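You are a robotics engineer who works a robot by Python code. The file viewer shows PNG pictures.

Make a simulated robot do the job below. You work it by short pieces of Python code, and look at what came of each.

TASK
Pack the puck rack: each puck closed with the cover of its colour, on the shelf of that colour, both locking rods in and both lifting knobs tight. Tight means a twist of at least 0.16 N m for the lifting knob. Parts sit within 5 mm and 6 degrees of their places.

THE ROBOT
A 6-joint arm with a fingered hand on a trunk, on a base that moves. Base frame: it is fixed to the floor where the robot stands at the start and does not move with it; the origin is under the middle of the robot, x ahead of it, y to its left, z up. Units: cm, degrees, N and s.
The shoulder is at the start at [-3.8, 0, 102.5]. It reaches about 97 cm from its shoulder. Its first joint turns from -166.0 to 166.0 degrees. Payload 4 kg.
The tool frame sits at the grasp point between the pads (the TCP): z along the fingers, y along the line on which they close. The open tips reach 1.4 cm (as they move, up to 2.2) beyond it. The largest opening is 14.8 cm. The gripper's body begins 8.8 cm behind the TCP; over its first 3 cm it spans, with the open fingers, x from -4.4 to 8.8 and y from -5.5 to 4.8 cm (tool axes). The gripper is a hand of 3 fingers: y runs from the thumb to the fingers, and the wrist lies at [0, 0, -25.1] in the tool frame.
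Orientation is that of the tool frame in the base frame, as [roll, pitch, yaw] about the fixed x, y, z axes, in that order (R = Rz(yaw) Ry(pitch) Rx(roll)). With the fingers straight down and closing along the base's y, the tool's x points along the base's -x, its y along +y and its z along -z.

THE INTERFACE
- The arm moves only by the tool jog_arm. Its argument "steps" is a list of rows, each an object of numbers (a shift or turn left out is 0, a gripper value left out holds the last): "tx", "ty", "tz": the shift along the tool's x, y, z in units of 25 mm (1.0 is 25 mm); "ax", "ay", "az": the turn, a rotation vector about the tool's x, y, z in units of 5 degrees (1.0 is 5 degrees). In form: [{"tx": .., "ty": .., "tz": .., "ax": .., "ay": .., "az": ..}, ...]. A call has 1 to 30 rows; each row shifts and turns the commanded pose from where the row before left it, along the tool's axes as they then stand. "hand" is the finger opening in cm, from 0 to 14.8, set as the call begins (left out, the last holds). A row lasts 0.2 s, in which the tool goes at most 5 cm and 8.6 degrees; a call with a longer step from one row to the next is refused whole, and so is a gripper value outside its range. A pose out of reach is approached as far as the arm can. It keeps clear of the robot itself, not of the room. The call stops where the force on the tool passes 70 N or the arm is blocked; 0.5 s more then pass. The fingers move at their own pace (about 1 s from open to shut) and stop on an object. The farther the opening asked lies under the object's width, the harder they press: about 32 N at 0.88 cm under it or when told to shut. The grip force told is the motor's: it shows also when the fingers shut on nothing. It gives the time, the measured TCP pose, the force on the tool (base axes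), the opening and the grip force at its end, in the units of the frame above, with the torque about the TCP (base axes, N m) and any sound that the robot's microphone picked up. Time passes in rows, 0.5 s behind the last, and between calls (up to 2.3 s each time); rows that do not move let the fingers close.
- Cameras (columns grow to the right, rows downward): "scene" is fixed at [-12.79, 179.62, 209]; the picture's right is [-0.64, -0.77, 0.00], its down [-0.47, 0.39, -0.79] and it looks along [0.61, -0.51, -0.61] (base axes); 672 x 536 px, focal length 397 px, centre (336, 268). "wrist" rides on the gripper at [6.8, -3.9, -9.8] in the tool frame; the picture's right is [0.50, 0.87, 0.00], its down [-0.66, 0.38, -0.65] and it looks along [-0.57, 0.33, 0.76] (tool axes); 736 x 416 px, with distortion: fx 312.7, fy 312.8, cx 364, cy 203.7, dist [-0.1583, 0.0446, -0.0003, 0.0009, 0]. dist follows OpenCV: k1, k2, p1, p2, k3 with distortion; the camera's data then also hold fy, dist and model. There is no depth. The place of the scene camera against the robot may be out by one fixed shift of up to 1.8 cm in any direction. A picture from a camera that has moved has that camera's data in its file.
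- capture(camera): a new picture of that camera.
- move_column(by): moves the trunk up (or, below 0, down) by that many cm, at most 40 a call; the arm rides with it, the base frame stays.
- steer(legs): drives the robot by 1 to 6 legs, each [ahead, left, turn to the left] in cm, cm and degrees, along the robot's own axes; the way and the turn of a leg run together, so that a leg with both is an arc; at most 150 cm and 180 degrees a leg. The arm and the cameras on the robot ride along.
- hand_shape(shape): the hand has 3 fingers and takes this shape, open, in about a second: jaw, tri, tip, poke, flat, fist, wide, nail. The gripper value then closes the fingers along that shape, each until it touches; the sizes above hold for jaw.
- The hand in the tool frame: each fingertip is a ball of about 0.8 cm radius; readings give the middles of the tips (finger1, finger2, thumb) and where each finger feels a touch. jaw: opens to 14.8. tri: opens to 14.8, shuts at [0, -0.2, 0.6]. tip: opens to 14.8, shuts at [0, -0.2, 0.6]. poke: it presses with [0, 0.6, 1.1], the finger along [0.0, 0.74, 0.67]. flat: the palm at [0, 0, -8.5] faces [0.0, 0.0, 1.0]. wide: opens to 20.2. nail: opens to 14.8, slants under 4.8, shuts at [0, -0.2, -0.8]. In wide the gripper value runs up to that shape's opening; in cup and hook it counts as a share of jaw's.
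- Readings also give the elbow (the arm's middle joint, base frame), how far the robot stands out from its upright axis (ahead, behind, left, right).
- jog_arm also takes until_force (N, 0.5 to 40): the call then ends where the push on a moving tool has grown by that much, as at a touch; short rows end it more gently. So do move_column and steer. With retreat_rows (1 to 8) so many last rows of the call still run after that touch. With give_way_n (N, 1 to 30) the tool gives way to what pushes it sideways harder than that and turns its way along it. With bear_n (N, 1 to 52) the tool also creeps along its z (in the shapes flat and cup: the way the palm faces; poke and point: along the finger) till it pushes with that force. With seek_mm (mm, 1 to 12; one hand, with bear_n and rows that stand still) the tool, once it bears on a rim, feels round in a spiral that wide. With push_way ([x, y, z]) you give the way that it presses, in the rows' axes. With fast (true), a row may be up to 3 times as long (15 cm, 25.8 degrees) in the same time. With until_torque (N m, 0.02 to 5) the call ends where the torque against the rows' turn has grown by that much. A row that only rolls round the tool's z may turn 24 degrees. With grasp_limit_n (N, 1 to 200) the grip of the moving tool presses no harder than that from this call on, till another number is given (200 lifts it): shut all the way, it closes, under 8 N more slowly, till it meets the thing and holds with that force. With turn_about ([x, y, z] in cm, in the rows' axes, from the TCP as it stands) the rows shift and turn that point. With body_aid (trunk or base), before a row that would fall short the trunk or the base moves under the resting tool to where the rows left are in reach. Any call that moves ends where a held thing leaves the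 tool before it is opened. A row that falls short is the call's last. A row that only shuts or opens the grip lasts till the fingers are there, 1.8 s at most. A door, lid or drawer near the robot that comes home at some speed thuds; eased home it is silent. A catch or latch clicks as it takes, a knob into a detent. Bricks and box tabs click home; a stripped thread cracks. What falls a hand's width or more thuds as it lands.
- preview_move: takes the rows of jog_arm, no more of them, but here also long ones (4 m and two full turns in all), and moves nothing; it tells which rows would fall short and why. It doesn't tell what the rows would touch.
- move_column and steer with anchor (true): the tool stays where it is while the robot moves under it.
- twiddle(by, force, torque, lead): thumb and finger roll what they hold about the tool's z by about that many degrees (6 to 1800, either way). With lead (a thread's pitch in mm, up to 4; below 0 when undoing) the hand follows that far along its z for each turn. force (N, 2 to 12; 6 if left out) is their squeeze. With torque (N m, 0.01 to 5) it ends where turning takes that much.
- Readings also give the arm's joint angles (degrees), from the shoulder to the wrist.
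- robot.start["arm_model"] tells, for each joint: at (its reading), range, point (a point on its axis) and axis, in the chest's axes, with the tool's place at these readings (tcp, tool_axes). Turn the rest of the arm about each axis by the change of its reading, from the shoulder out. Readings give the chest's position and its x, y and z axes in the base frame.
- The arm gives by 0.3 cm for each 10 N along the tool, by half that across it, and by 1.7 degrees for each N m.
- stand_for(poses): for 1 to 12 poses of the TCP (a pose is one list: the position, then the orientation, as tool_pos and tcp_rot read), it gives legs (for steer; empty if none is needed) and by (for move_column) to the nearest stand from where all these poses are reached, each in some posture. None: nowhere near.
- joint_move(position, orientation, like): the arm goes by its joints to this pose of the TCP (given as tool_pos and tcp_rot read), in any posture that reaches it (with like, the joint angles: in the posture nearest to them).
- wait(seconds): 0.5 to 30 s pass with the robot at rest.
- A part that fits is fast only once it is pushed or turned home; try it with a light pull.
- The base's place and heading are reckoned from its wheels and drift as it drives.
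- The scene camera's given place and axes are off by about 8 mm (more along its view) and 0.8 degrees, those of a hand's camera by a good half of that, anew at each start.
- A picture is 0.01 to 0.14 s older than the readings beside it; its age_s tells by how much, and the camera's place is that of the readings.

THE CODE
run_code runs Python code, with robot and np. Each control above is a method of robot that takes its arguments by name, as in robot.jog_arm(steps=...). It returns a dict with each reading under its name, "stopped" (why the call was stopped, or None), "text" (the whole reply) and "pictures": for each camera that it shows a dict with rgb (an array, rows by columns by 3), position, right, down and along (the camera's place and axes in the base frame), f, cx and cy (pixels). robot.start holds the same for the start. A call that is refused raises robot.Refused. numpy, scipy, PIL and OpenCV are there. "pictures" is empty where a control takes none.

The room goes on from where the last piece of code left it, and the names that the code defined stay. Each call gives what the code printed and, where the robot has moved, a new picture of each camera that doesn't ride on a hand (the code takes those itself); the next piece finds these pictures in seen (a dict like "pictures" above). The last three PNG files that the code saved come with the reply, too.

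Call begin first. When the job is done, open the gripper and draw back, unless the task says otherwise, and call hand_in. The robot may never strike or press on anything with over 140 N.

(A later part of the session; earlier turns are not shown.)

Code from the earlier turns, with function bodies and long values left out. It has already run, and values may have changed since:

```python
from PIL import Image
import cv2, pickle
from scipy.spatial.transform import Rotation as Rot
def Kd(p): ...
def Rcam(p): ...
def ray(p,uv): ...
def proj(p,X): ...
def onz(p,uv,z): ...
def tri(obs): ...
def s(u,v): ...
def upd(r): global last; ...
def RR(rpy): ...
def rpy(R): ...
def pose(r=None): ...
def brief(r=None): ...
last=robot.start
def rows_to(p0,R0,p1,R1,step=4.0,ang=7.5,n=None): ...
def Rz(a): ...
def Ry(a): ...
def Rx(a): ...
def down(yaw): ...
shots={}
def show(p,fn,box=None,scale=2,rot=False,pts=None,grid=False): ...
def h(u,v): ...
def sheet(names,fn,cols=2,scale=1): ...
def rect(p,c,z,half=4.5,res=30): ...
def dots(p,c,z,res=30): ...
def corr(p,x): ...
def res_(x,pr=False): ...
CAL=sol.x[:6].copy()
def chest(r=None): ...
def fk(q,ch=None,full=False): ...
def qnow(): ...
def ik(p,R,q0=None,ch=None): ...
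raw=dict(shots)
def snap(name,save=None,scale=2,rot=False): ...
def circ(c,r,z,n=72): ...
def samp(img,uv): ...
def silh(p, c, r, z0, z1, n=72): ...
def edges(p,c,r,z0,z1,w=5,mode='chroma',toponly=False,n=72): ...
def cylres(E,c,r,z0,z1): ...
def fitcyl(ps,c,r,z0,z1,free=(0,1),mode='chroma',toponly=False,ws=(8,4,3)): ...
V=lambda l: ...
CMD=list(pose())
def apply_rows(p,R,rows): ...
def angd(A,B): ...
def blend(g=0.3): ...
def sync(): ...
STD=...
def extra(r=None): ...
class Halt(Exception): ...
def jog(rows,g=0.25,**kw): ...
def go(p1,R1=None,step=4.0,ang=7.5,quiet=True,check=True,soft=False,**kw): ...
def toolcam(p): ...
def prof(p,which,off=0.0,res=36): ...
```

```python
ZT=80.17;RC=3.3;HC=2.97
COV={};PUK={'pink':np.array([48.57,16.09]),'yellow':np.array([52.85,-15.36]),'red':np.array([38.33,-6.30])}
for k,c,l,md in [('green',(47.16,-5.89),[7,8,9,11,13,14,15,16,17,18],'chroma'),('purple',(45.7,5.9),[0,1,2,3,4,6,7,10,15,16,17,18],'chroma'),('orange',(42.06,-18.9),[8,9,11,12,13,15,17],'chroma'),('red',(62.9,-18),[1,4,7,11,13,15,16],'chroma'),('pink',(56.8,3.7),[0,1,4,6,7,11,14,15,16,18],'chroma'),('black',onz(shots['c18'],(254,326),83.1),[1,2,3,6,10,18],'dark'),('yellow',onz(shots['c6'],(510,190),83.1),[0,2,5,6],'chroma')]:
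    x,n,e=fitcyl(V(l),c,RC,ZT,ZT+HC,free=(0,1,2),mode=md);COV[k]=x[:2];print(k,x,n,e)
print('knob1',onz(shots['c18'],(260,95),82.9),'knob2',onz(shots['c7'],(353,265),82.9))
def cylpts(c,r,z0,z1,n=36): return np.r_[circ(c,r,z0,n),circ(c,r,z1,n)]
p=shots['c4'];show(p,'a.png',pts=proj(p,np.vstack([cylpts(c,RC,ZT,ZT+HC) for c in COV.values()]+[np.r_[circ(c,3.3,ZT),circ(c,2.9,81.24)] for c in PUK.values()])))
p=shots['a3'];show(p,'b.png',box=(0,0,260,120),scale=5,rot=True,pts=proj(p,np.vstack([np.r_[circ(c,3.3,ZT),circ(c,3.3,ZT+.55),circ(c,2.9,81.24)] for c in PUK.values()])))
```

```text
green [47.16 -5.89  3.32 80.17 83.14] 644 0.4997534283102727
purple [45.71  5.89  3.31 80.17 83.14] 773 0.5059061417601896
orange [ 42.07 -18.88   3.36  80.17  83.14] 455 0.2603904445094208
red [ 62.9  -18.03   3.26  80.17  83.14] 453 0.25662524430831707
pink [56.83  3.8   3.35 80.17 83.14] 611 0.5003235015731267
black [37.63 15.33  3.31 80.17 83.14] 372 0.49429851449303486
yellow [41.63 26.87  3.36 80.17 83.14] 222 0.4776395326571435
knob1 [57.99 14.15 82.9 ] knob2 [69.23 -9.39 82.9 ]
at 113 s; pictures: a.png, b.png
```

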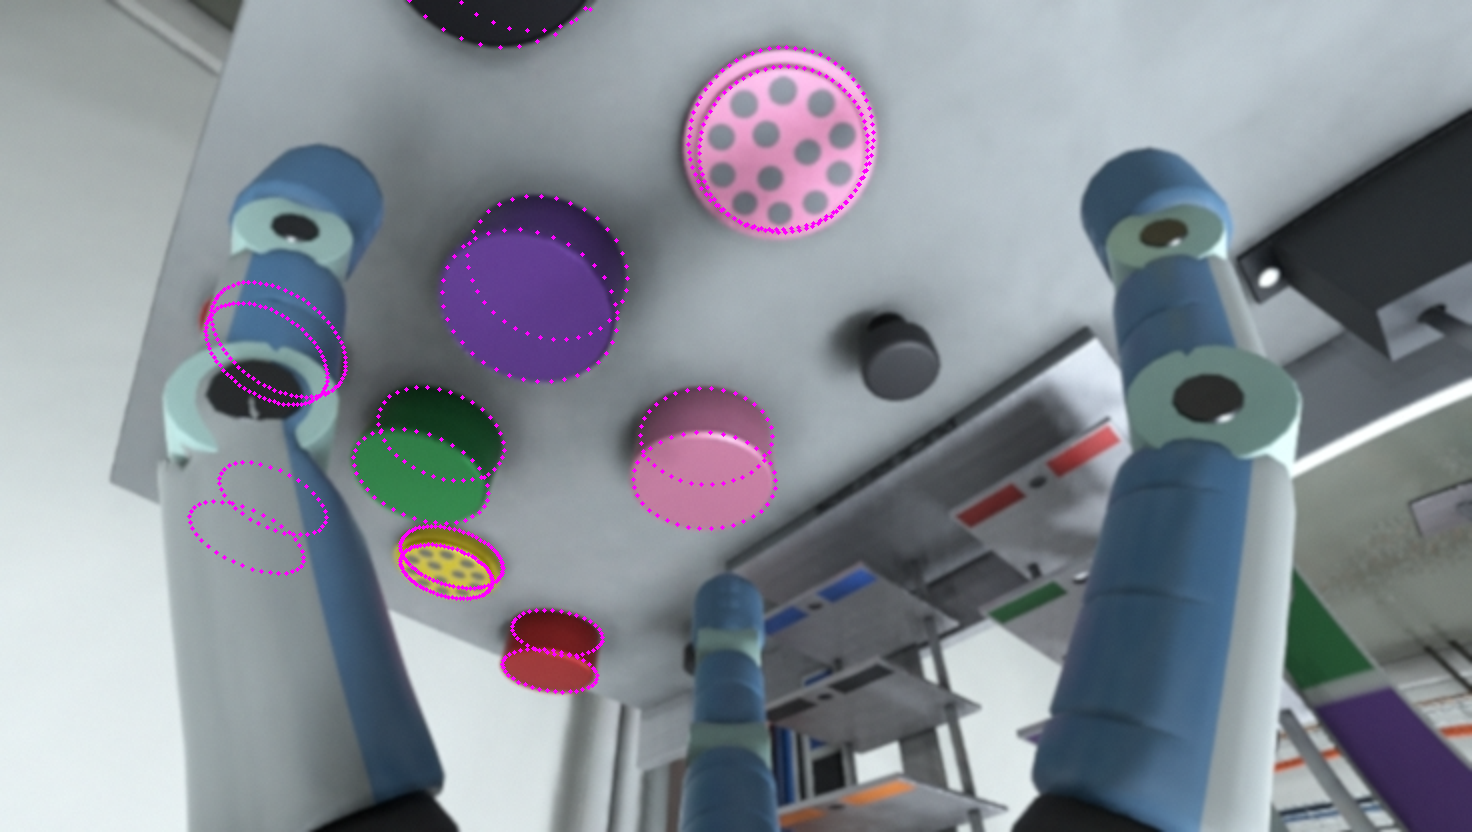

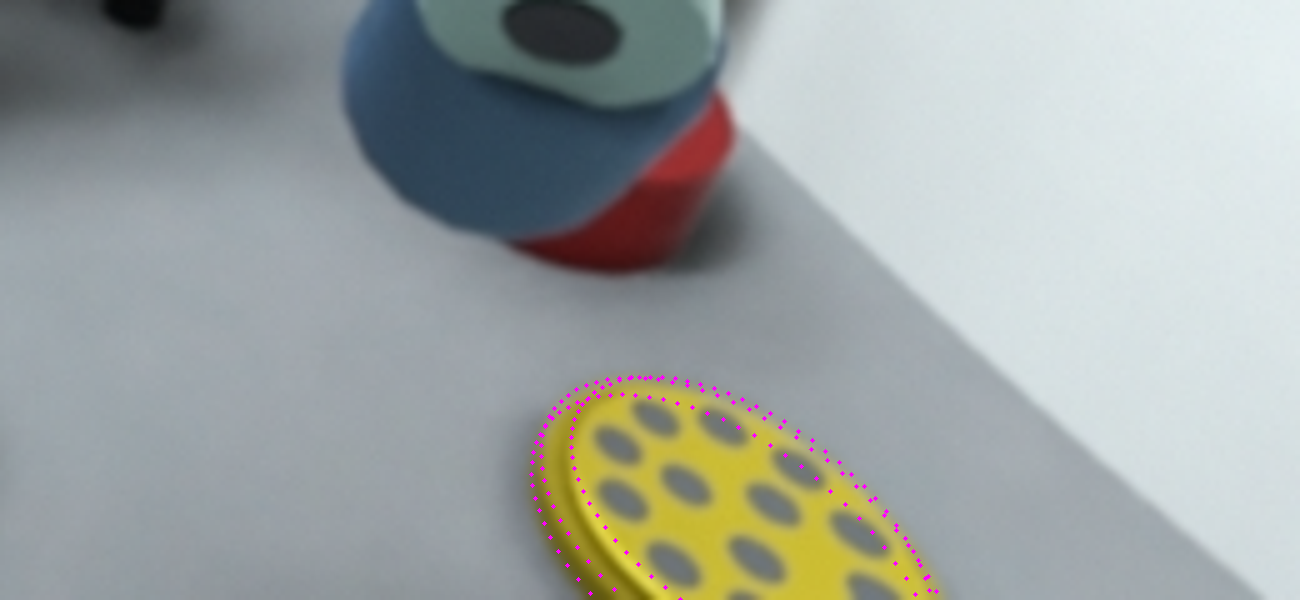

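```python
A1,A2,A3,A4=[shots[k] for k in('a1','a2','a3','a4')]
def hr(u,v): return (735-(u/2-.25),415-(v/2-.25))
F={'baseFR':[(A1,h(697,274)),(A2,h(608,299)),(A3,hr(932,634)),(A4,hr(980,644))],
'baseFL':[(A1,h(966,268)),(A2,h(859,184)),(A3,hr(542,648)),(A4,hr(498,653))],
'topR_hole':[(A1,h(772,533)),(A2,h(672,535)),(A3,hr(872,227))],
'topL_hole':[(A1,h(971,525)),(A2,h(869,471)),(A3,hr(595,227))],
'topR_FR':[(A1,h(709,524)),(A2,h(611,546)),(A3,hr(964,231)),(A4,hr(982,136))],
'topL_FL':[(A1,h(1035,513)),(A2,h(932,439)),(A3,hr(505,232)),(A4,hr(497,130))],
'topL_BR':[(A1,h(891,578)),(A2,h(847,544))],'topL_BL':[(A1,h(995,574)),(A2,h(961,507))],
'hRed':[(A1,h(913,314)),(A2,h(812,256)),(A3,hr(627,583)),(A4,hr(607,567))],
'hGrn':[(A1,h(927,356)),(A2,h(824,298)),(A3,hr(620,510))],
'hPur':[(A1,h(939,405)),(A2,h(837,346)),(A3,hr(612,425))],
'hYel':[(A1,h(954,460)),(A2,h(852,404)),(A3,hr(604,331))],
'hBlue':[(A1,h(760,319)),(A2,h(667,321)),(A3,hr(847,576)),(A4,hr(872,563))],
'hOr':[(A1,h(766,411)),(A3,hr(861,422))],
'hPink':[(A1,h(768,467)),(A2,h(669,469)),(A3,hr(869,329))],
'studL':[(A1,h(954,573)),(A2,h(896,521)),(A3,hr(613,195))],
'studR':[(A1,h(771,580)),(A3,hr(857,194))],
'postLL':[(A3,hr(563,303)),(A4,hr(556,249))],
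}
for k,o in F.items(): print(k,*tri(o))
for k,uv,z in [('postLL',hr(572,386),95.1),('postLR',hr(680,384),95.1),('postRL',hr(788,382),95.1),('postRR',hr(897,381),95.1),('spineL',hr(612,376),95.1),('spineL',hr(647,376),95.1)]: print(k,onz(A3,uv,z))
show(A3,'a.png',box=(240,80,500,340),scale=5,rot=True)
```

```text
baseFR [64.6  -2.51 81.18] [1.4, 1.6, 2.1, 1.1]
baseFL [63.7  20.97 81.03] [1.0, 0.9, 1.2, 1.2]
topR_hole [ 66.6    2.73 104.78] [0.4, 0.4, 0.6]
topL_hole [ 65.95  15.8  104.82] [0.6, 0.2, 0.8]
topR_FR [ 65.49  -1.29 104.87] [1.0, 1.3, 1.6, 1.1]
topL_FL [ 64.52  19.66 104.92] [0.8, 0.7, 1.6, 0.5]
topL_BR [ 73.98  12.22 104.87] [0.2, 0.3]
topL_BL [ 73.35  20.17 104.99] [0.5, 0.5]
hRed [65.61 15.76 84.84] [0.2, 0.7, 1.8, 1.3]
hGrn [65.84 15.83 89.62] [1.1, 0.8, 1.6]
hPur [65.89 15.79 94.7 ] [0.6, 0.4, 1.1]
hYel [65.9  15.78 99.76] [0.8, 0.6, 1.0]
hBlue [66.24  2.73 84.89] [0.2, 0.7, 1.7, 1.4]
hOr [66.14  2.72 94.87] [0.7, 1.0]
hPink [66.37  2.66 99.8 ] [0.5, 0.4, 1.0]
studL [ 71.03  15.98 105.86] [0.4, 1.2, 1.6]
studR [ 71.09   2.83 106.03] [0.8, 1.1]
postLL [ 69.79  18.77 100.3 ] [0.3, 0.3]
postLL [70.65 18.98 95.1 ]
postLR [70.94 12.57 95.1 ]
postRL [71.31  6.16 95.1 ]
postRR [71.57 -0.49 95.1 ]
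spineL [72.37 16.91 95.1 ]
spineL [72.35 14.73 95.1 ]
at 113 s; pictures: a.png
```

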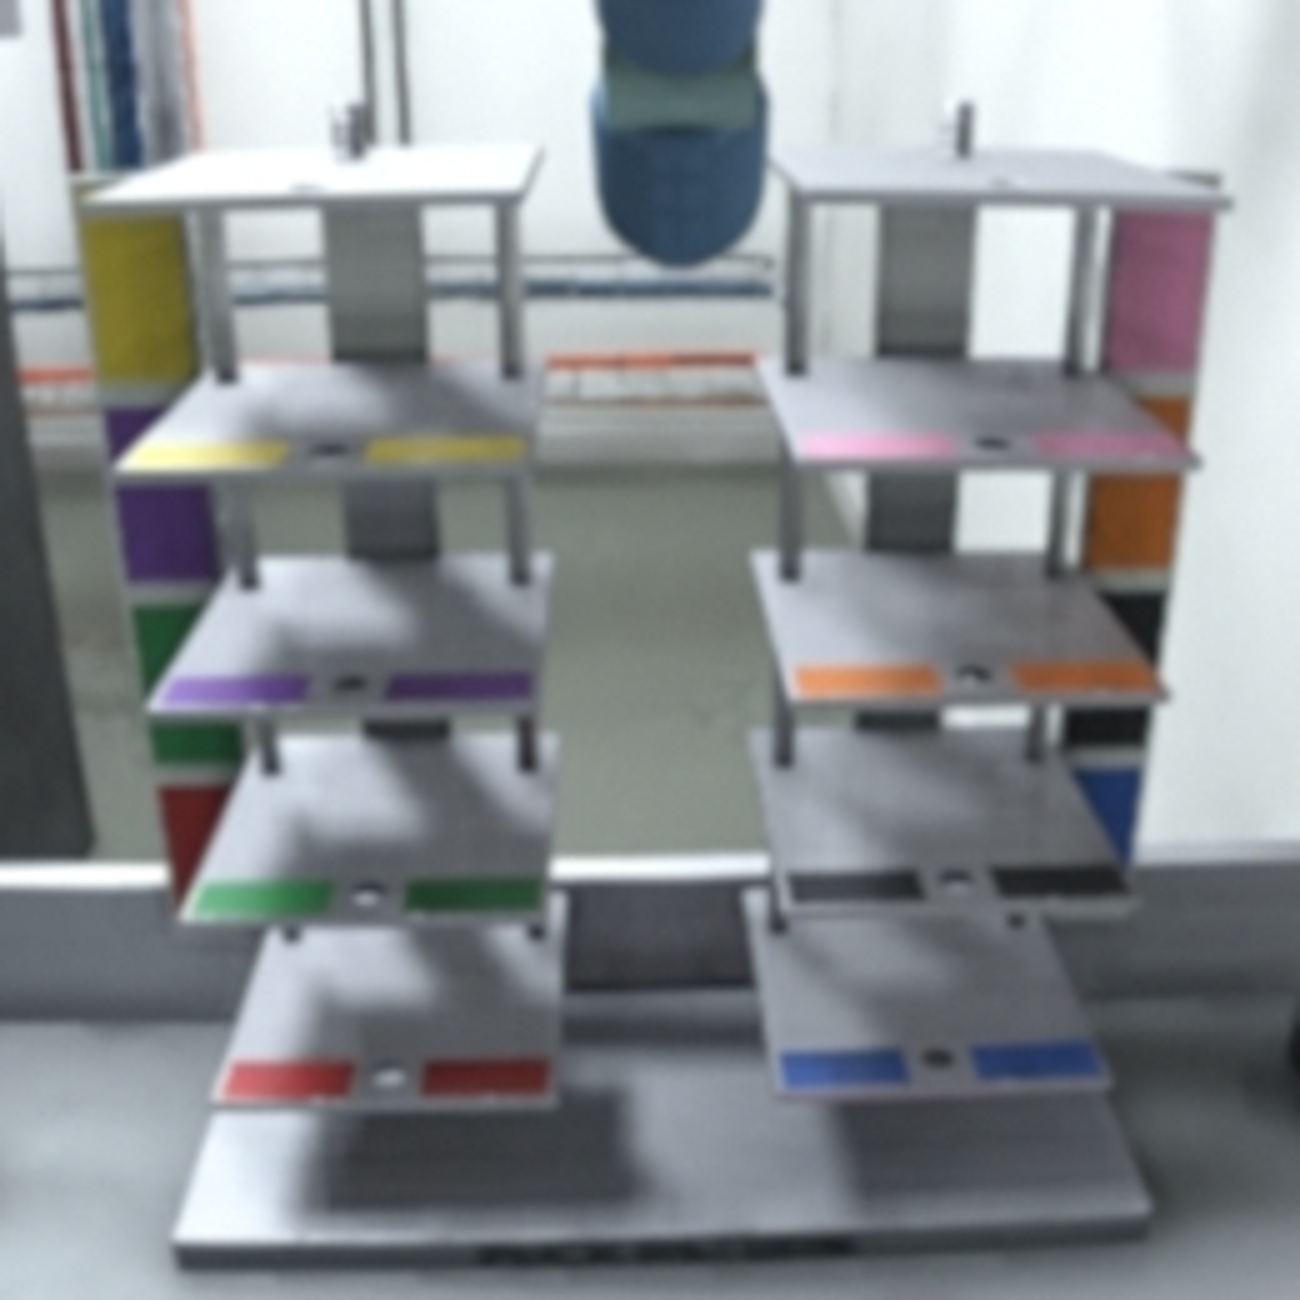

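```python
RACK=dict(o=np.array([66.18,9.25]),yaw=2.5,z0=84.85,pitch=5.0,half=6.53)   # origin midway between the rod holes
def rk(u,v,z=0):
    a=np.radians(RACK['yaw']);return np.array([RACK['o'][0]+u*np.cos(a)-v*np.sin(a),RACK['o'][1]+u*np.sin(a)+v*np.cos(a),z])
def tork(P):
    a=np.radians(RACK['yaw']);P=np.array(P,float).reshape(-1,3);d=P[:,:2]-RACK['o'];return np.c_[d@[np.cos(a),np.sin(a)],d@[-np.sin(a),np.cos(a)],P[:,2]]
FD={'f1':np.array([.866,.5,0]),'f2':np.array([-.866,.5,0]),'t':np.array([0,-1.,0])}
_g=[0,2,4,6.6,8.2,9.5,14.8]
_K={'t':([4.3,4.9,5.55,6.3,6.55,6.75,6.75],[-3.9,-4.0,-4.2,-4.55,-4.8,-4.85,-4.85],[2.0,2.9,3.75,4.8,5.35,5.8,7.7],[-1.5,-1.55,-1.6,-1.7,-1.7,-1.7,-1.7]),
    'f':([4.3,4.9,5.45,6.1,6.4,6.65,6.7],[-3.9,-4.0,-4.25,-4.5,-4.7,-4.8,-4.8],[2.6,3.5,4.35,5.4,6.05,6.5,7.8],[-1.0,-1.1,-1.2,-1.35,-1.45,-1.55,-1.7])}
def handpts(gap):
    gs=gap if isinstance(gap,dict) else {k:gap for k in FD}
    P=[];Rr=[];L=[]
    for k,e in FD.items():
        g=gs[k];T=_K['t' if k=='t' else 'f'];kr,kz,dr,dz=[np.interp(g,_g,t) for t in T]
        ch=[(3.6,-9.5,1.1),(kr,kz,1.05),(dr,dz,1.0),(g/2+.8,0.6,.85)]
        for a,b in zip(ch[:-1],ch[1:]):
            for t in np.linspace(0,1,8):
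                r,z,w_=np.array(a)*(1-t)+np.array(b)*t;P.append(e*r+[0,0,z]);Rr.append(w_);L.append(k)
    for z in np.arange(-9.3,-26,-1.5):
        for a in np.radians(np.arange(0,360,20)): P.append([4.3*np.cos(a),4.3*np.sin(a),z]);Rr.append(.6);L.append('body')
    for z in (-10.2,-12): P.append([6.8,-3.9,z]);Rr.append(2.2);L.append('cam')
    return np.array(P),np.array(Rr),np.array(L)
def dcyl(P,c,r,z0,z1):
    a=np.linalg.norm(P[:,:2]-np.array(c)[:2],axis=1)-r;b=np.maximum(z0-P[:,2],P[:,2]-z1)
    return np.hypot(np.maximum(a,0),np.maximum(b,0))+np.minimum(np.maximum(a,b),0)
def dbox(P,lo,hi):
    q=np.maximum(np.array(lo)-P,P-np.array(hi));return np.linalg.norm(np.maximum(q,0),axis=1)+np.minimum(q.max(1),0)
CLOSED={};OTHER={'knob1':((58.0,14.15),1.45,83.0),'knob2':((69.5,-9.4),1.45,83.0),'rods':((69.5,31),4.5,106),'carA':((50,52),9.5,88),'carB':((41,70),9.5,86)}
PUK.update(orange=np.array([39.5,38.0]))
def dists(P,skip=()):
    D={}
    for k,c in COV.items(): D['C'+k]=dcyl(P,c,3.35,ZT,ZT+HC)
    for k,c in PUK.items(): D['P'+k]=dcyl(P,c,3.35,ZT,81.25)
    for k,c in CLOSED.items(): D['X'+k]=dcyl(P,c,3.35,c[2] if len(c)>2 else ZT,(c[2] if len(c)>2 else ZT)+3.55)
    for k,(c,r,z) in OTHER.items(): D[k]=dcyl(P,c,r,ZT,z)
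    D['table']=dbox(P,(30,-26,70),(80,110,ZT));D['wall']=P[:,1]+38;D['lip']=dbox(P,(76,-26,70),(80,110,85))
    Q=tork(P);D['rbase']=dbox(Q,(-2.2,-11.8,ZT),(9.5,11.8,81.1))
    for sgn in(1,-1):
        v=sgn*RACK['half']
        for i in range(5):
            z=RACK['z0']+i*RACK['pitch'];D['sh%s%d'%('L' if sgn>0 else 'R',i)]=dbox(Q,(-1.0,v-4,z-.3),(8,v+4,z))
        D['back%d'%sgn]=np.minimum.reduce([dcyl(Q,(5.3,v+3.25),.3,ZT,105),dcyl(Q,(5.3,v-3.25),.3,ZT,105),dbox(Q,(7.5,v-1.2,ZT),(8.2,v+1.2,105)),dbox(Q,(6.5,min(v+sgn*4,v+sgn*7),84),(8,max(v+sgn*4,v+sgn*7),105))])
        D['stud%d'%sgn]=dcyl(Q,(4.8,v),.4,104.8,106.2)
    return {k:v for k,v in D.items() if k not in skip}
def clear(p,R,gap,skip=(),n=3):
    P,Rr,L=handpts(gap);D=dists(P@R.T+p,skip)
    o=sorted([(round(float((v-Rr).min()),2),k,str(L[(v-Rr).argmin()])) for k,v in D.items()])
    return o[:n]
def yawscan(c,z,gap,skip,rng=range(-240,60,15)):
    for y in rng:
        cl=min((clear(np.r_[c[:2],z+dz],down(y),gap,tuple(skip)+('table',),1)[0] for dz in (0,3,6,10,15,20)))
        print(y,cl,end='; ')
    print()
yawscan(COV['pink'],82.6,9,['Cpink'])
yawscan(PUK['pink'],83.2,9,['Ppink'])
```

```text
-240 (-0.22, 'shR2', 'cam'); -225 (-1.09, 'shR2', 'cam'); -210 (-1.45, 'shR2', 'cam'); -195 (-1.28, 'shR2', 'cam'); -180 (-0.25, 'shR2', 'cam'); -165 (1.32, 'shR1', 'f1'); -150 (1.02, 'shR1', 'f1'); -135 (1.17, 'shR1', 'f1'); -120 (1.8, 'shR1', 'f1'); -105 (1.55, 'Cpurple', 't'); -90 (1.7, 'Cpurple', 't'); -75 (2.02, 'knob1', 'f1'); -60 (1.95, 'knob1', 'f1'); -45 (1.32, 'shR1', 'f2'); -30 (1.02, 'shR1', 'f2'); -15 (1.17, 'shR1', 'f2'); 0 (1.58, 'Cpurple', 'f1'); 15 (0.94, 'Cpurple', 'f1'); 30 (1.11, 'Cpurple', 'f1'); 45 (2.02, 'knob1', 'f2'); 
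-240 (1.0, 'Cpurple', 'f1'); -225 (1.5, 'Cblack', 'f2'); -210 (0.92, 'Cblack', 'f2'); -195 (1.11, 'Cblack', 'f2'); -180 (2.0, 'Cblack', 'f2'); -165 (1.48, 'knob1', 'f1'); -150 (0.94, 'Cpurple', 'f2'); -135 (0.58, 'Cpurple', 'f2'); -120 (1.0, 'Cpurple', 'f2'); -105 (1.85, 'Cblack', 't'); -90 (1.33, 'Cblack', 't'); -75 (1.5, 'Cblack', 't'); -60 (2.14, 'knob1', 'f2'); -45 (1.48, 'knob1', 'f2'); -30 (1.27, 'Cpurple', 't'); -15 (0.94, 'Cpurple', 't'); 0 (1.33, 'Cpurple', 't'); 15 (1.5, 'Cblack', 'f1'); 30 (0.92, 'Cblack', 'f1'); 45 (1.11, 'Cblack', 'f1');
at 113 s; pictures: none, as the robot has not moved
```

```python
jog([{}]*2,hand=9)
c=COV['pink']
go([50,4,98],down(-60))
go([c[0],c[1],90],down(-60),quiet=False)
p=snap('g0')
x,n,e=fitcyl([p],c,3.35,ZT,ZT+HC);print(x,n,e)
go([c[0],c[1],85.5],step=2,until_force=8)
go([c[0],c[1],82.6],step=1,until_force=6,quiet=False)
snap('g1')
r=jog([{}]*6,hand=0,grasp_limit_n=15);print(r['text'])
snap('g2')
sheet(['g0','g1','g2'],'c.png')
```

```text
t 117.3 pos [56.7, 3.83, 90.03] rot [-179.7, -0.2, 120.2] F [0.2, 0.8, 0.5] T [0.03, 0.01, 0.0] gap 8.94 grip 0.0 stop None
[56.85  3.76  3.35 80.17 83.14] 65 0.25135887452689304
t 121.2 pos [56.8, 3.73, 82.71] rot [-179.8, -0.2, 120.2] F [-0.2, -1.3, 0.4] T [0.0, -0.03, 0.0] gap 8.94 grip 0.1 stop None
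t: 125.5
tool_pos: [56.81, 3.74, 82.73]
tcp_rot: [-179.8, -0.1, 120.2]
wrist_force: [-0.4, -0.4, -0.2]
mean force: [-0.15, -0.07, -0.03]
torque: [0.0, -0.01, 0.02]
finger_gap: 0.02
grip_force: 15.3
shape: jaw
fingertips: [[0.73, 0.38, 0.56], [-0.41, 0.6, 0.55], [0.05, -0.42, 0.6]]
joint angles: [-3.7, 37.5, 0.0, 77.2, -0.7, 54.7, -26.0]
elbow: [26.73, 1.88, 124.65]
joints allow a turn about the tool's z of: [190.0, -140.0]
trunk travel left (down, up): [-17.5, 14.2]
robot x, y, heading: [-0.41, 0.09, -0.1]
stands out: [62.0, 31.3, 34.3, 26.0]
chest position: [-6.76, 0.07, 103.01]
chest axes: [[0.9823, 0.0, -0.1875], [0.0, 1.0, 0.0], [0.1875, 0.0, 0.9823]]
at 126 s; pictures: scene, c.png
```

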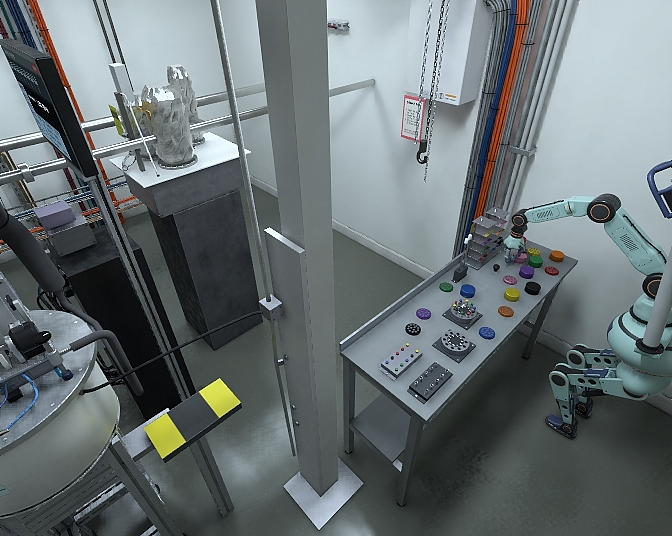

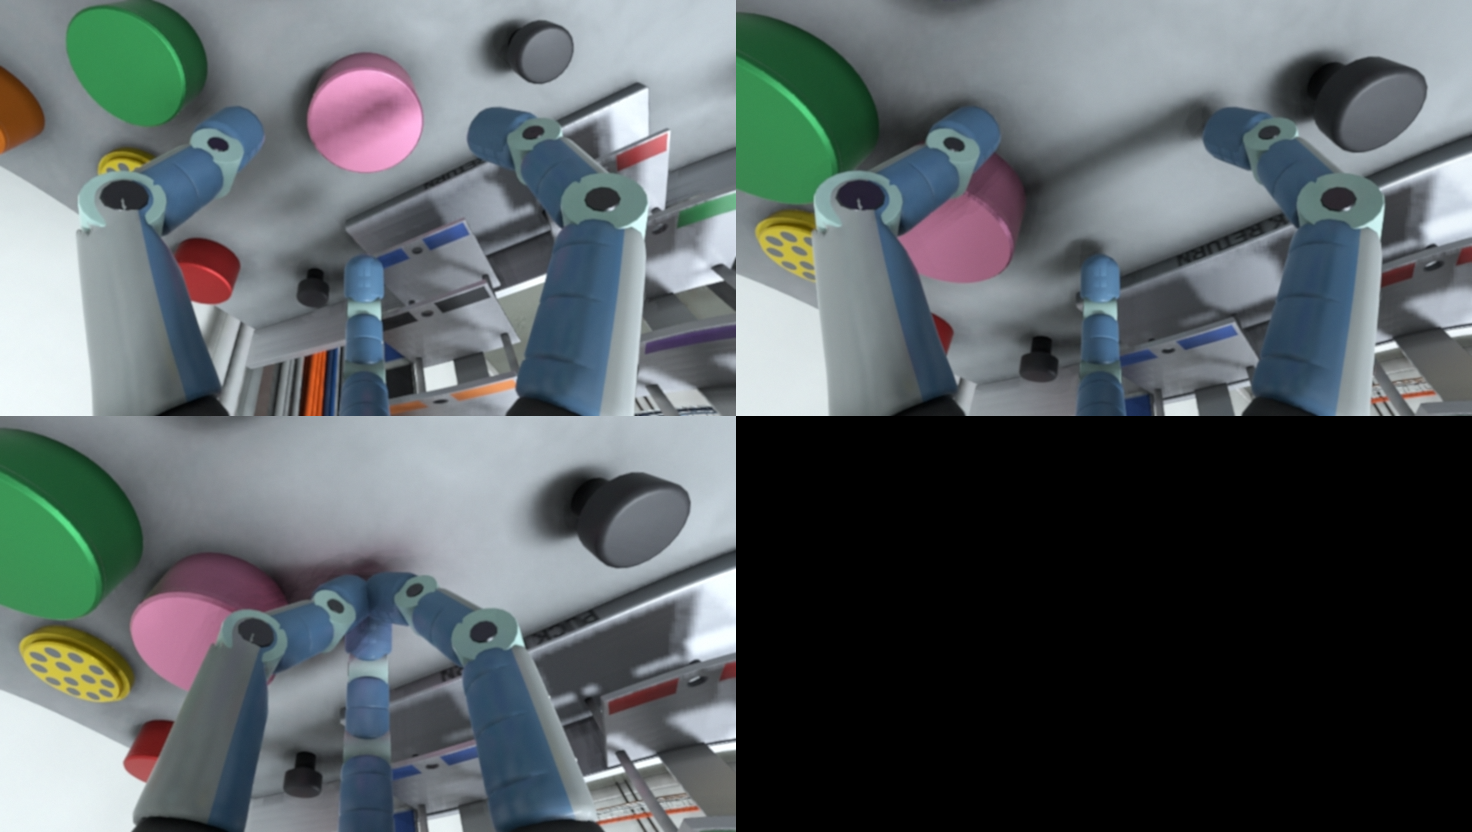

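```python
for k in('g1','g2'):
    x,n,e=fitcyl([shots[k]],(55.5,-2),3.35,ZT,ZT+HC,ws=(25,15,8,4));print(k,x,n,e)
go([c[0],c[1],92],step=1.5,quiet=False)
jog([{}]*4,hand=14)
go([52,0,95])
p=snap('g3')
show(p,'a.png',pts=proj(p,np.vstack([cylpts(c_,RC,ZT,ZT+HC) for c_ in COV.values()]+[np.r_[circ(c_,3.3,ZT),circ(c_,2.9,81.24)] for c_ in PUK.values()])))
```

```text
g1 [54.63 -3.1   3.35 80.17 83.14] 40 0.5896144825490599
g2 [54.65 -3.12  3.35 80.17 83.14] 46 0.7867145819981609
t 127.3 pos [56.77, 3.87, 92.0] rot [179.9, -0.1, 120.0] F [-0.3, 0.0, 0.7] T [0.04, 0.01, -0.02] gap 0.02 grip 14.5 stop None
at 130 s; pictures: scene, a.png
```

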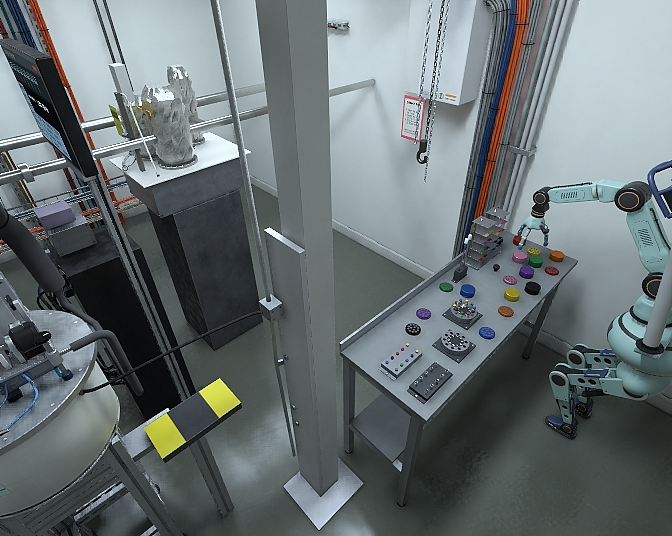

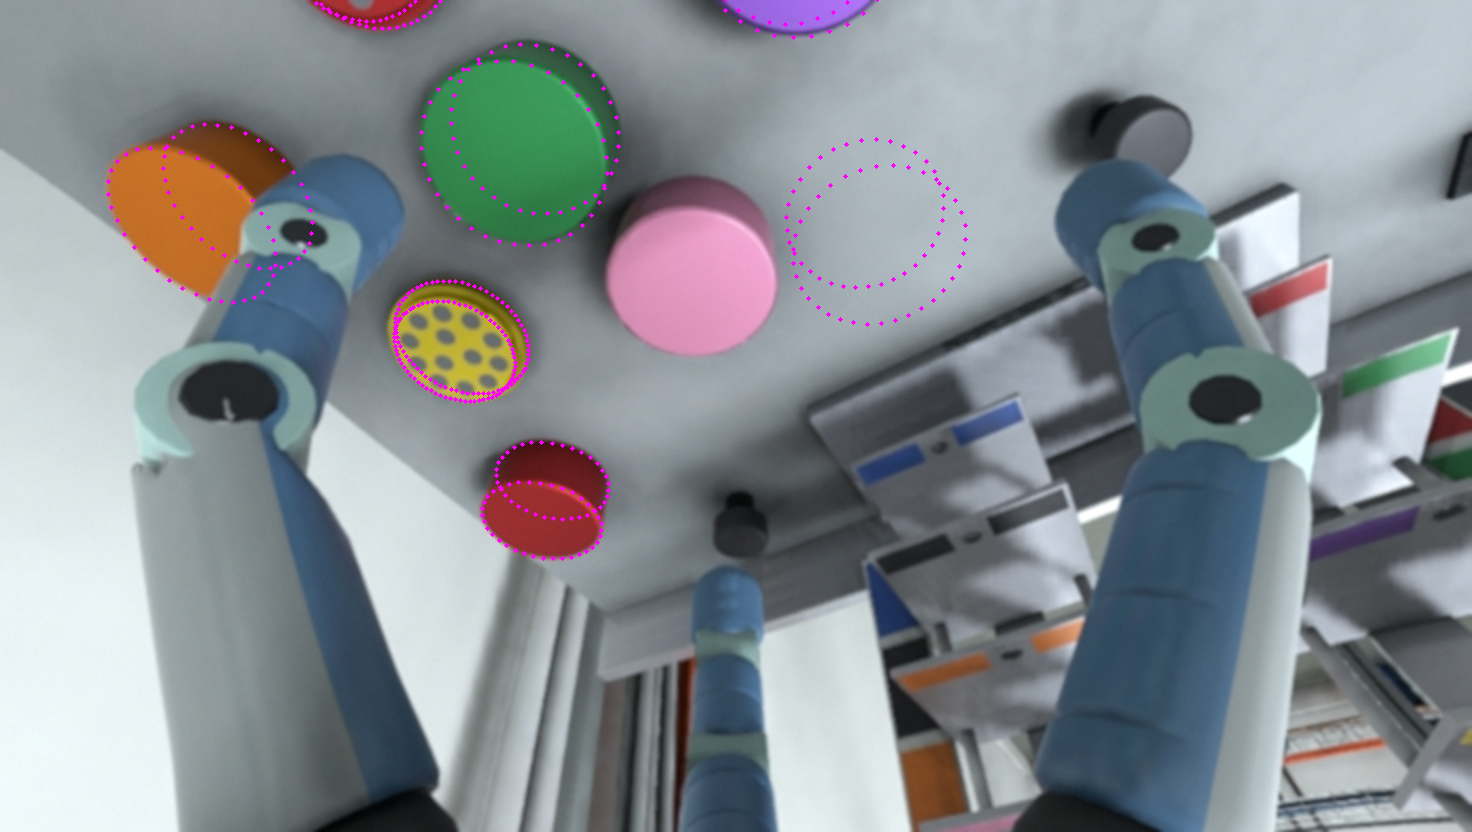

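```python
x,n,e=fitcyl([p],(54.6,-3.1),3.35,ZT,ZT+HC);print(x,n,e);COV['pink']=x[:2]
yawscan(COV['pink'],82.6,9,['Cpink'],range(-150,30,10))
c=COV['pink']
go([c[0],c[1],92],down(-80),hand=9,quiet=False)
for i,z in enumerate([92,88,86]):
    go([c[0],c[1],z],step=2,until_force=6)
    p=snap('g%d'%i);x,n,e=fitcyl([p],c,3.35,ZT,ZT+HC);print(z,x,n,e)
sheet(['g0','g1','g2'],'c.png')
```

```text
[54.66 -3.21  3.35 80.17 83.14] 65 0.232373802730834
-150 (0.88, 'Cgreen', 'f2'); -140 (1.9, 'Cgreen', 'f2'); -130 (2.69, 'Pyellow', 'f2'); -120 (1.8, 'Cgreen', 't'); -110 (0.85, 'Cgreen', 't'); -100 (-0.07, 'Cgreen', 't'); -90 (-0.88, 'Cgreen', 't'); -80 (-1.38, 'Cgreen', 't'); -70 (-1.6, 'Cgreen', 't'); -60 (-1.38, 'Cgreen', 't'); -50 (-0.83, 'Cgreen', 't'); -40 (-0.01, 'Cgreen', 't'); -30 (0.91, 'Cgreen', 't'); -20 (1.87, 'Cgreen', 't'); -10 (2.29, 'Cpurple', 'f1'); 0 (1.83, 'Cgreen', 'f1'); 10 (0.81, 'Cgreen', 'f1'); 20 (-0.21, 'Cgreen', 'f1'); 
t 131.2 pos [54.72, -3.18, 91.96] rot [179.9, 0.0, 99.8] F [0.2, -0.3, 0.3] T [-0.03, -0.06, 0.0] gap 9.68 grip 0.0 stop None
92 [54.67 -3.26  3.35 80.17 83.14] 65 0.25838748831882297
88 [54.53 -3.11  3.35 80.17 83.14] 64 0.5287391384171287
86 [54.68 -3.23  3.35 80.17 83.14] 65 0.25747255713355205
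at 135 s; pictures: scene, c.png
```

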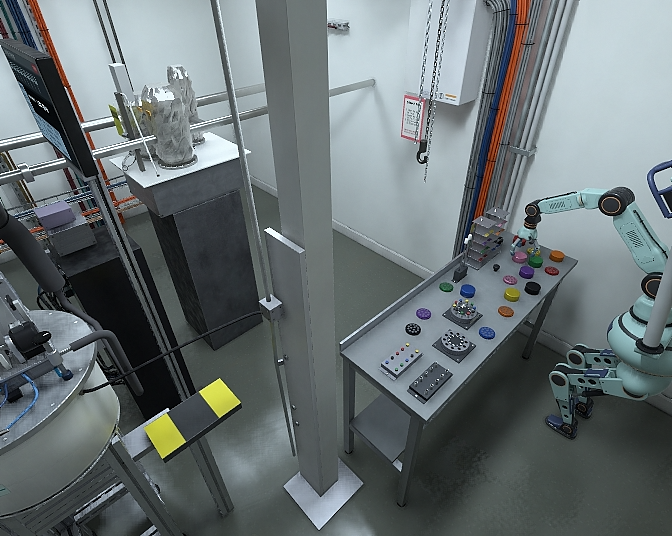

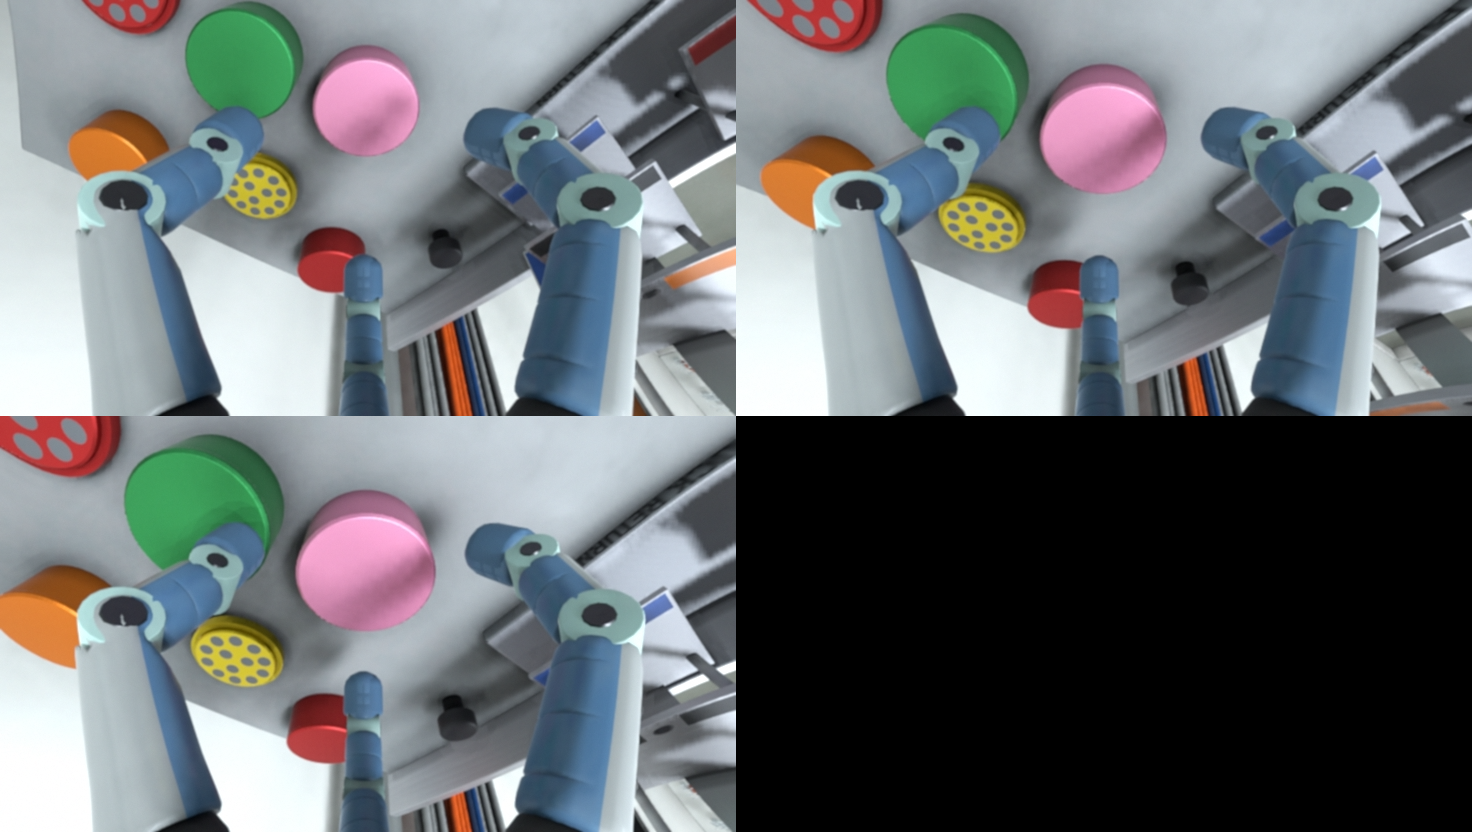

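```python
go([c[0],c[1],86.5],down(-130))
p=snap('g0');x,n,e=fitcyl([p],c,3.35,ZT,ZT+HC);print(x,n,e)
assert np.linalg.norm(x[:2]-c)<0.4
go([c[0],c[1],82.6],step=1,until_force=6,quiet=False)
p=snap('g1');x,n,e=fitcyl([p],c,3.35,ZT,ZT+HC);print(x,n,e)
assert np.linalg.norm(x[:2]-c)<0.4
r=jog([{}]*6,hand=0,grasp_limit_n=15);print(r['text'])
snap('g2')
sheet(['g0','g1','g2'],'c.png')
```

```text
[54.79 -3.34  3.35 80.17 83.14] 65 0.26383037394917075
t 138.9 pos [54.72, -3.22, 82.59] rot [180.0, 0.1, 50.0] F [0.1, -0.1, 0.4] T [-0.03, 0.02, 0.05] gap 8.96 grip 0.0 stop None
[54.82 -3.25  3.35 80.17 83.14] 64 0.7505211015220645
t: 141.4
tool_pos: [54.71, -3.21, 82.58]
tcp_rot: [180.0, 0.1, 50.0]
wrist_force: [-0.1, -0.3, 0.6]
mean force: [0.12, -0.05, -0.01]
torque: [0.0, -0.01, 0.0]
finger_gap: 6.08
grip_force: 15.0
shape: jaw
fingertips: [[3.31, 1.84, 0.58], [-3.28, 1.83, 0.6], [-0.07, -3.81, 0.6]]
touch: [[2.84, 1.67, 0.63], [-2.89, 1.54, 0.55], [-0.01, -3.28, 0.68]]
joint angles: [3.3, 34.4, 0.0, 83.2, 0.8, 51.6, 36.3]
elbow: [25.38, -1.58, 125.96]
joints allow a turn about the tool's z of: [130.0, -210.0]
trunk travel left (down, up): [-17.5, 14.2]
robot x, y, heading: [-0.41, 0.09, -0.1]
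stands out: [62.0, 31.3, 34.3, 26.0]
chest position: [-6.75, 0.07, 103.01]
chest axes: [[0.9823, 0.0, -0.1875], [0.0, 1.0, 0.0], [0.1875, 0.0, 0.9823]]
at 141 s; pictures: scene, c.png
```

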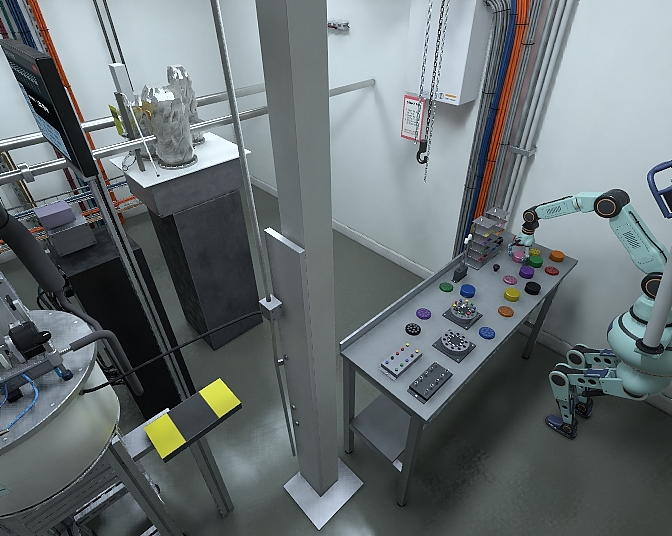

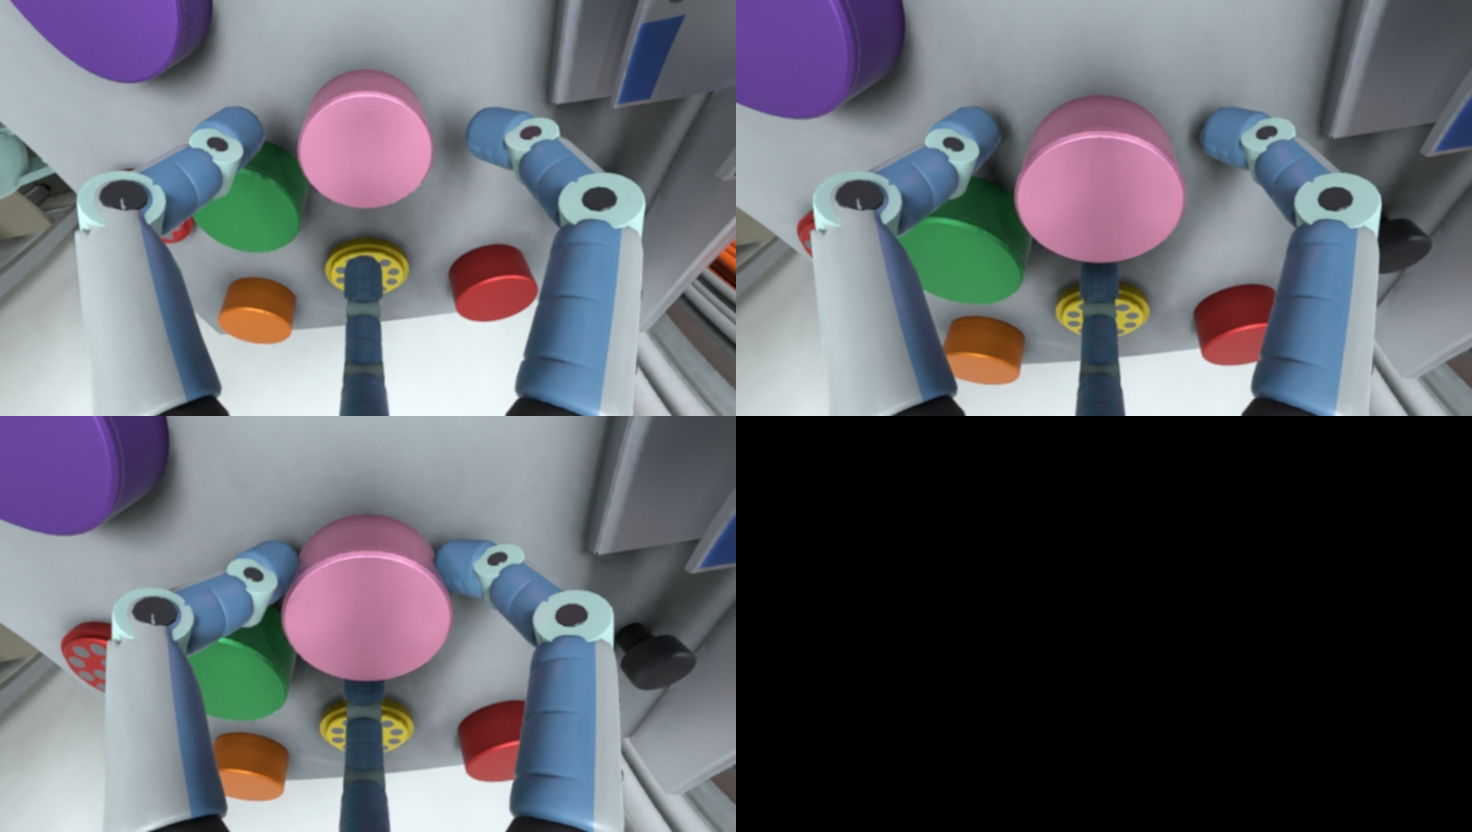

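```python
def tipc(r=None):
    r=r or last;T=np.array(r['fingertips'])[:,:2]
    A=np.c_[2*T,np.ones(3)];b=(T**2).sum(1);s_=np.linalg.solve(A,b);return s_[:2],np.sqrt(s_[2]+s_[:2]@s_[:2])
def puckfit(p,c,z=81.24):
    d=dots(p,c,z)
    if d is None: return None
    m=d[:,:2].mean(0);d=dots(p,m,z);m=d[:,:2].mean(0);rr=np.sort(np.linalg.norm(d[:,:2]-m,axis=1))
    return m,float(np.abs(rr-np.r_[[.88]*3,[2.14]*10]).max()),float(rr[3:].mean())
go([c[0],c[1],85],step=1);go([c[0],c[1],89],step=2,quiet=False)
del COV['pink']
t=PUK['pink']
go([t[0]-5*np.cos(np.radians(-30)),t[1]-5*np.sin(np.radians(-30)),90],down(-60))
p=snap('g0');print(puckfit(p,t))
go([t[0],t[1],90],down(-60));p=snap('g1');print(puckfit(p,t))
go([t[0],t[1],85],step=1.5,quiet=False);p=snap('g2')
print(tipc(),last['fingertips'],last.get('touch'))
x,n,e=fitcyl([p],t,3.33,ZT+2.4,ZT+HC+2.4,toponly=True);print(x,n,e)
sheet(['g0','g1','g2'],'c.png')
show(p,'a.png',box=(250,40,480,290),scale=4,pts=proj(p,np.r_[circ(t,3.33,ZT),circ(t,2.9,81.24),cylpts(t,3.33,ZT+2.4,ZT+2.4+HC)]))
```

```text
t 143.5 pos [54.47, -3.19, 89.1] rot [180.0, 0.0, 50.0] F [0.4, 0.2, -1.0] T [-0.01, -0.02, 0.0] gap 6.08 grip 15.2 stop None
None
None
t 148.0 pos [48.75, 16.04, 85.15] rot [179.9, -0.1, 119.9] F [-0.7, 0.2, -0.3] T [0.0, 0.01, -0.03] gap 6.07 grip 15.2 stop None
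(array([-0.02, -0.  ]), np.float64(3.8088001727545464)) [[3.31, 1.84, 0.58], [-3.33, 1.89, 0.51], [-0.07, -3.81, 0.6]] [[2.86, 1.56, 0.56], [-2.89, 1.65, 0.57], [-0.11, -3.34, 0.63]]
[48.97 16.02  3.33 82.57 85.54] 42 0.27179020544599414
at 148 s; pictures: scene, c.png, a.png
```

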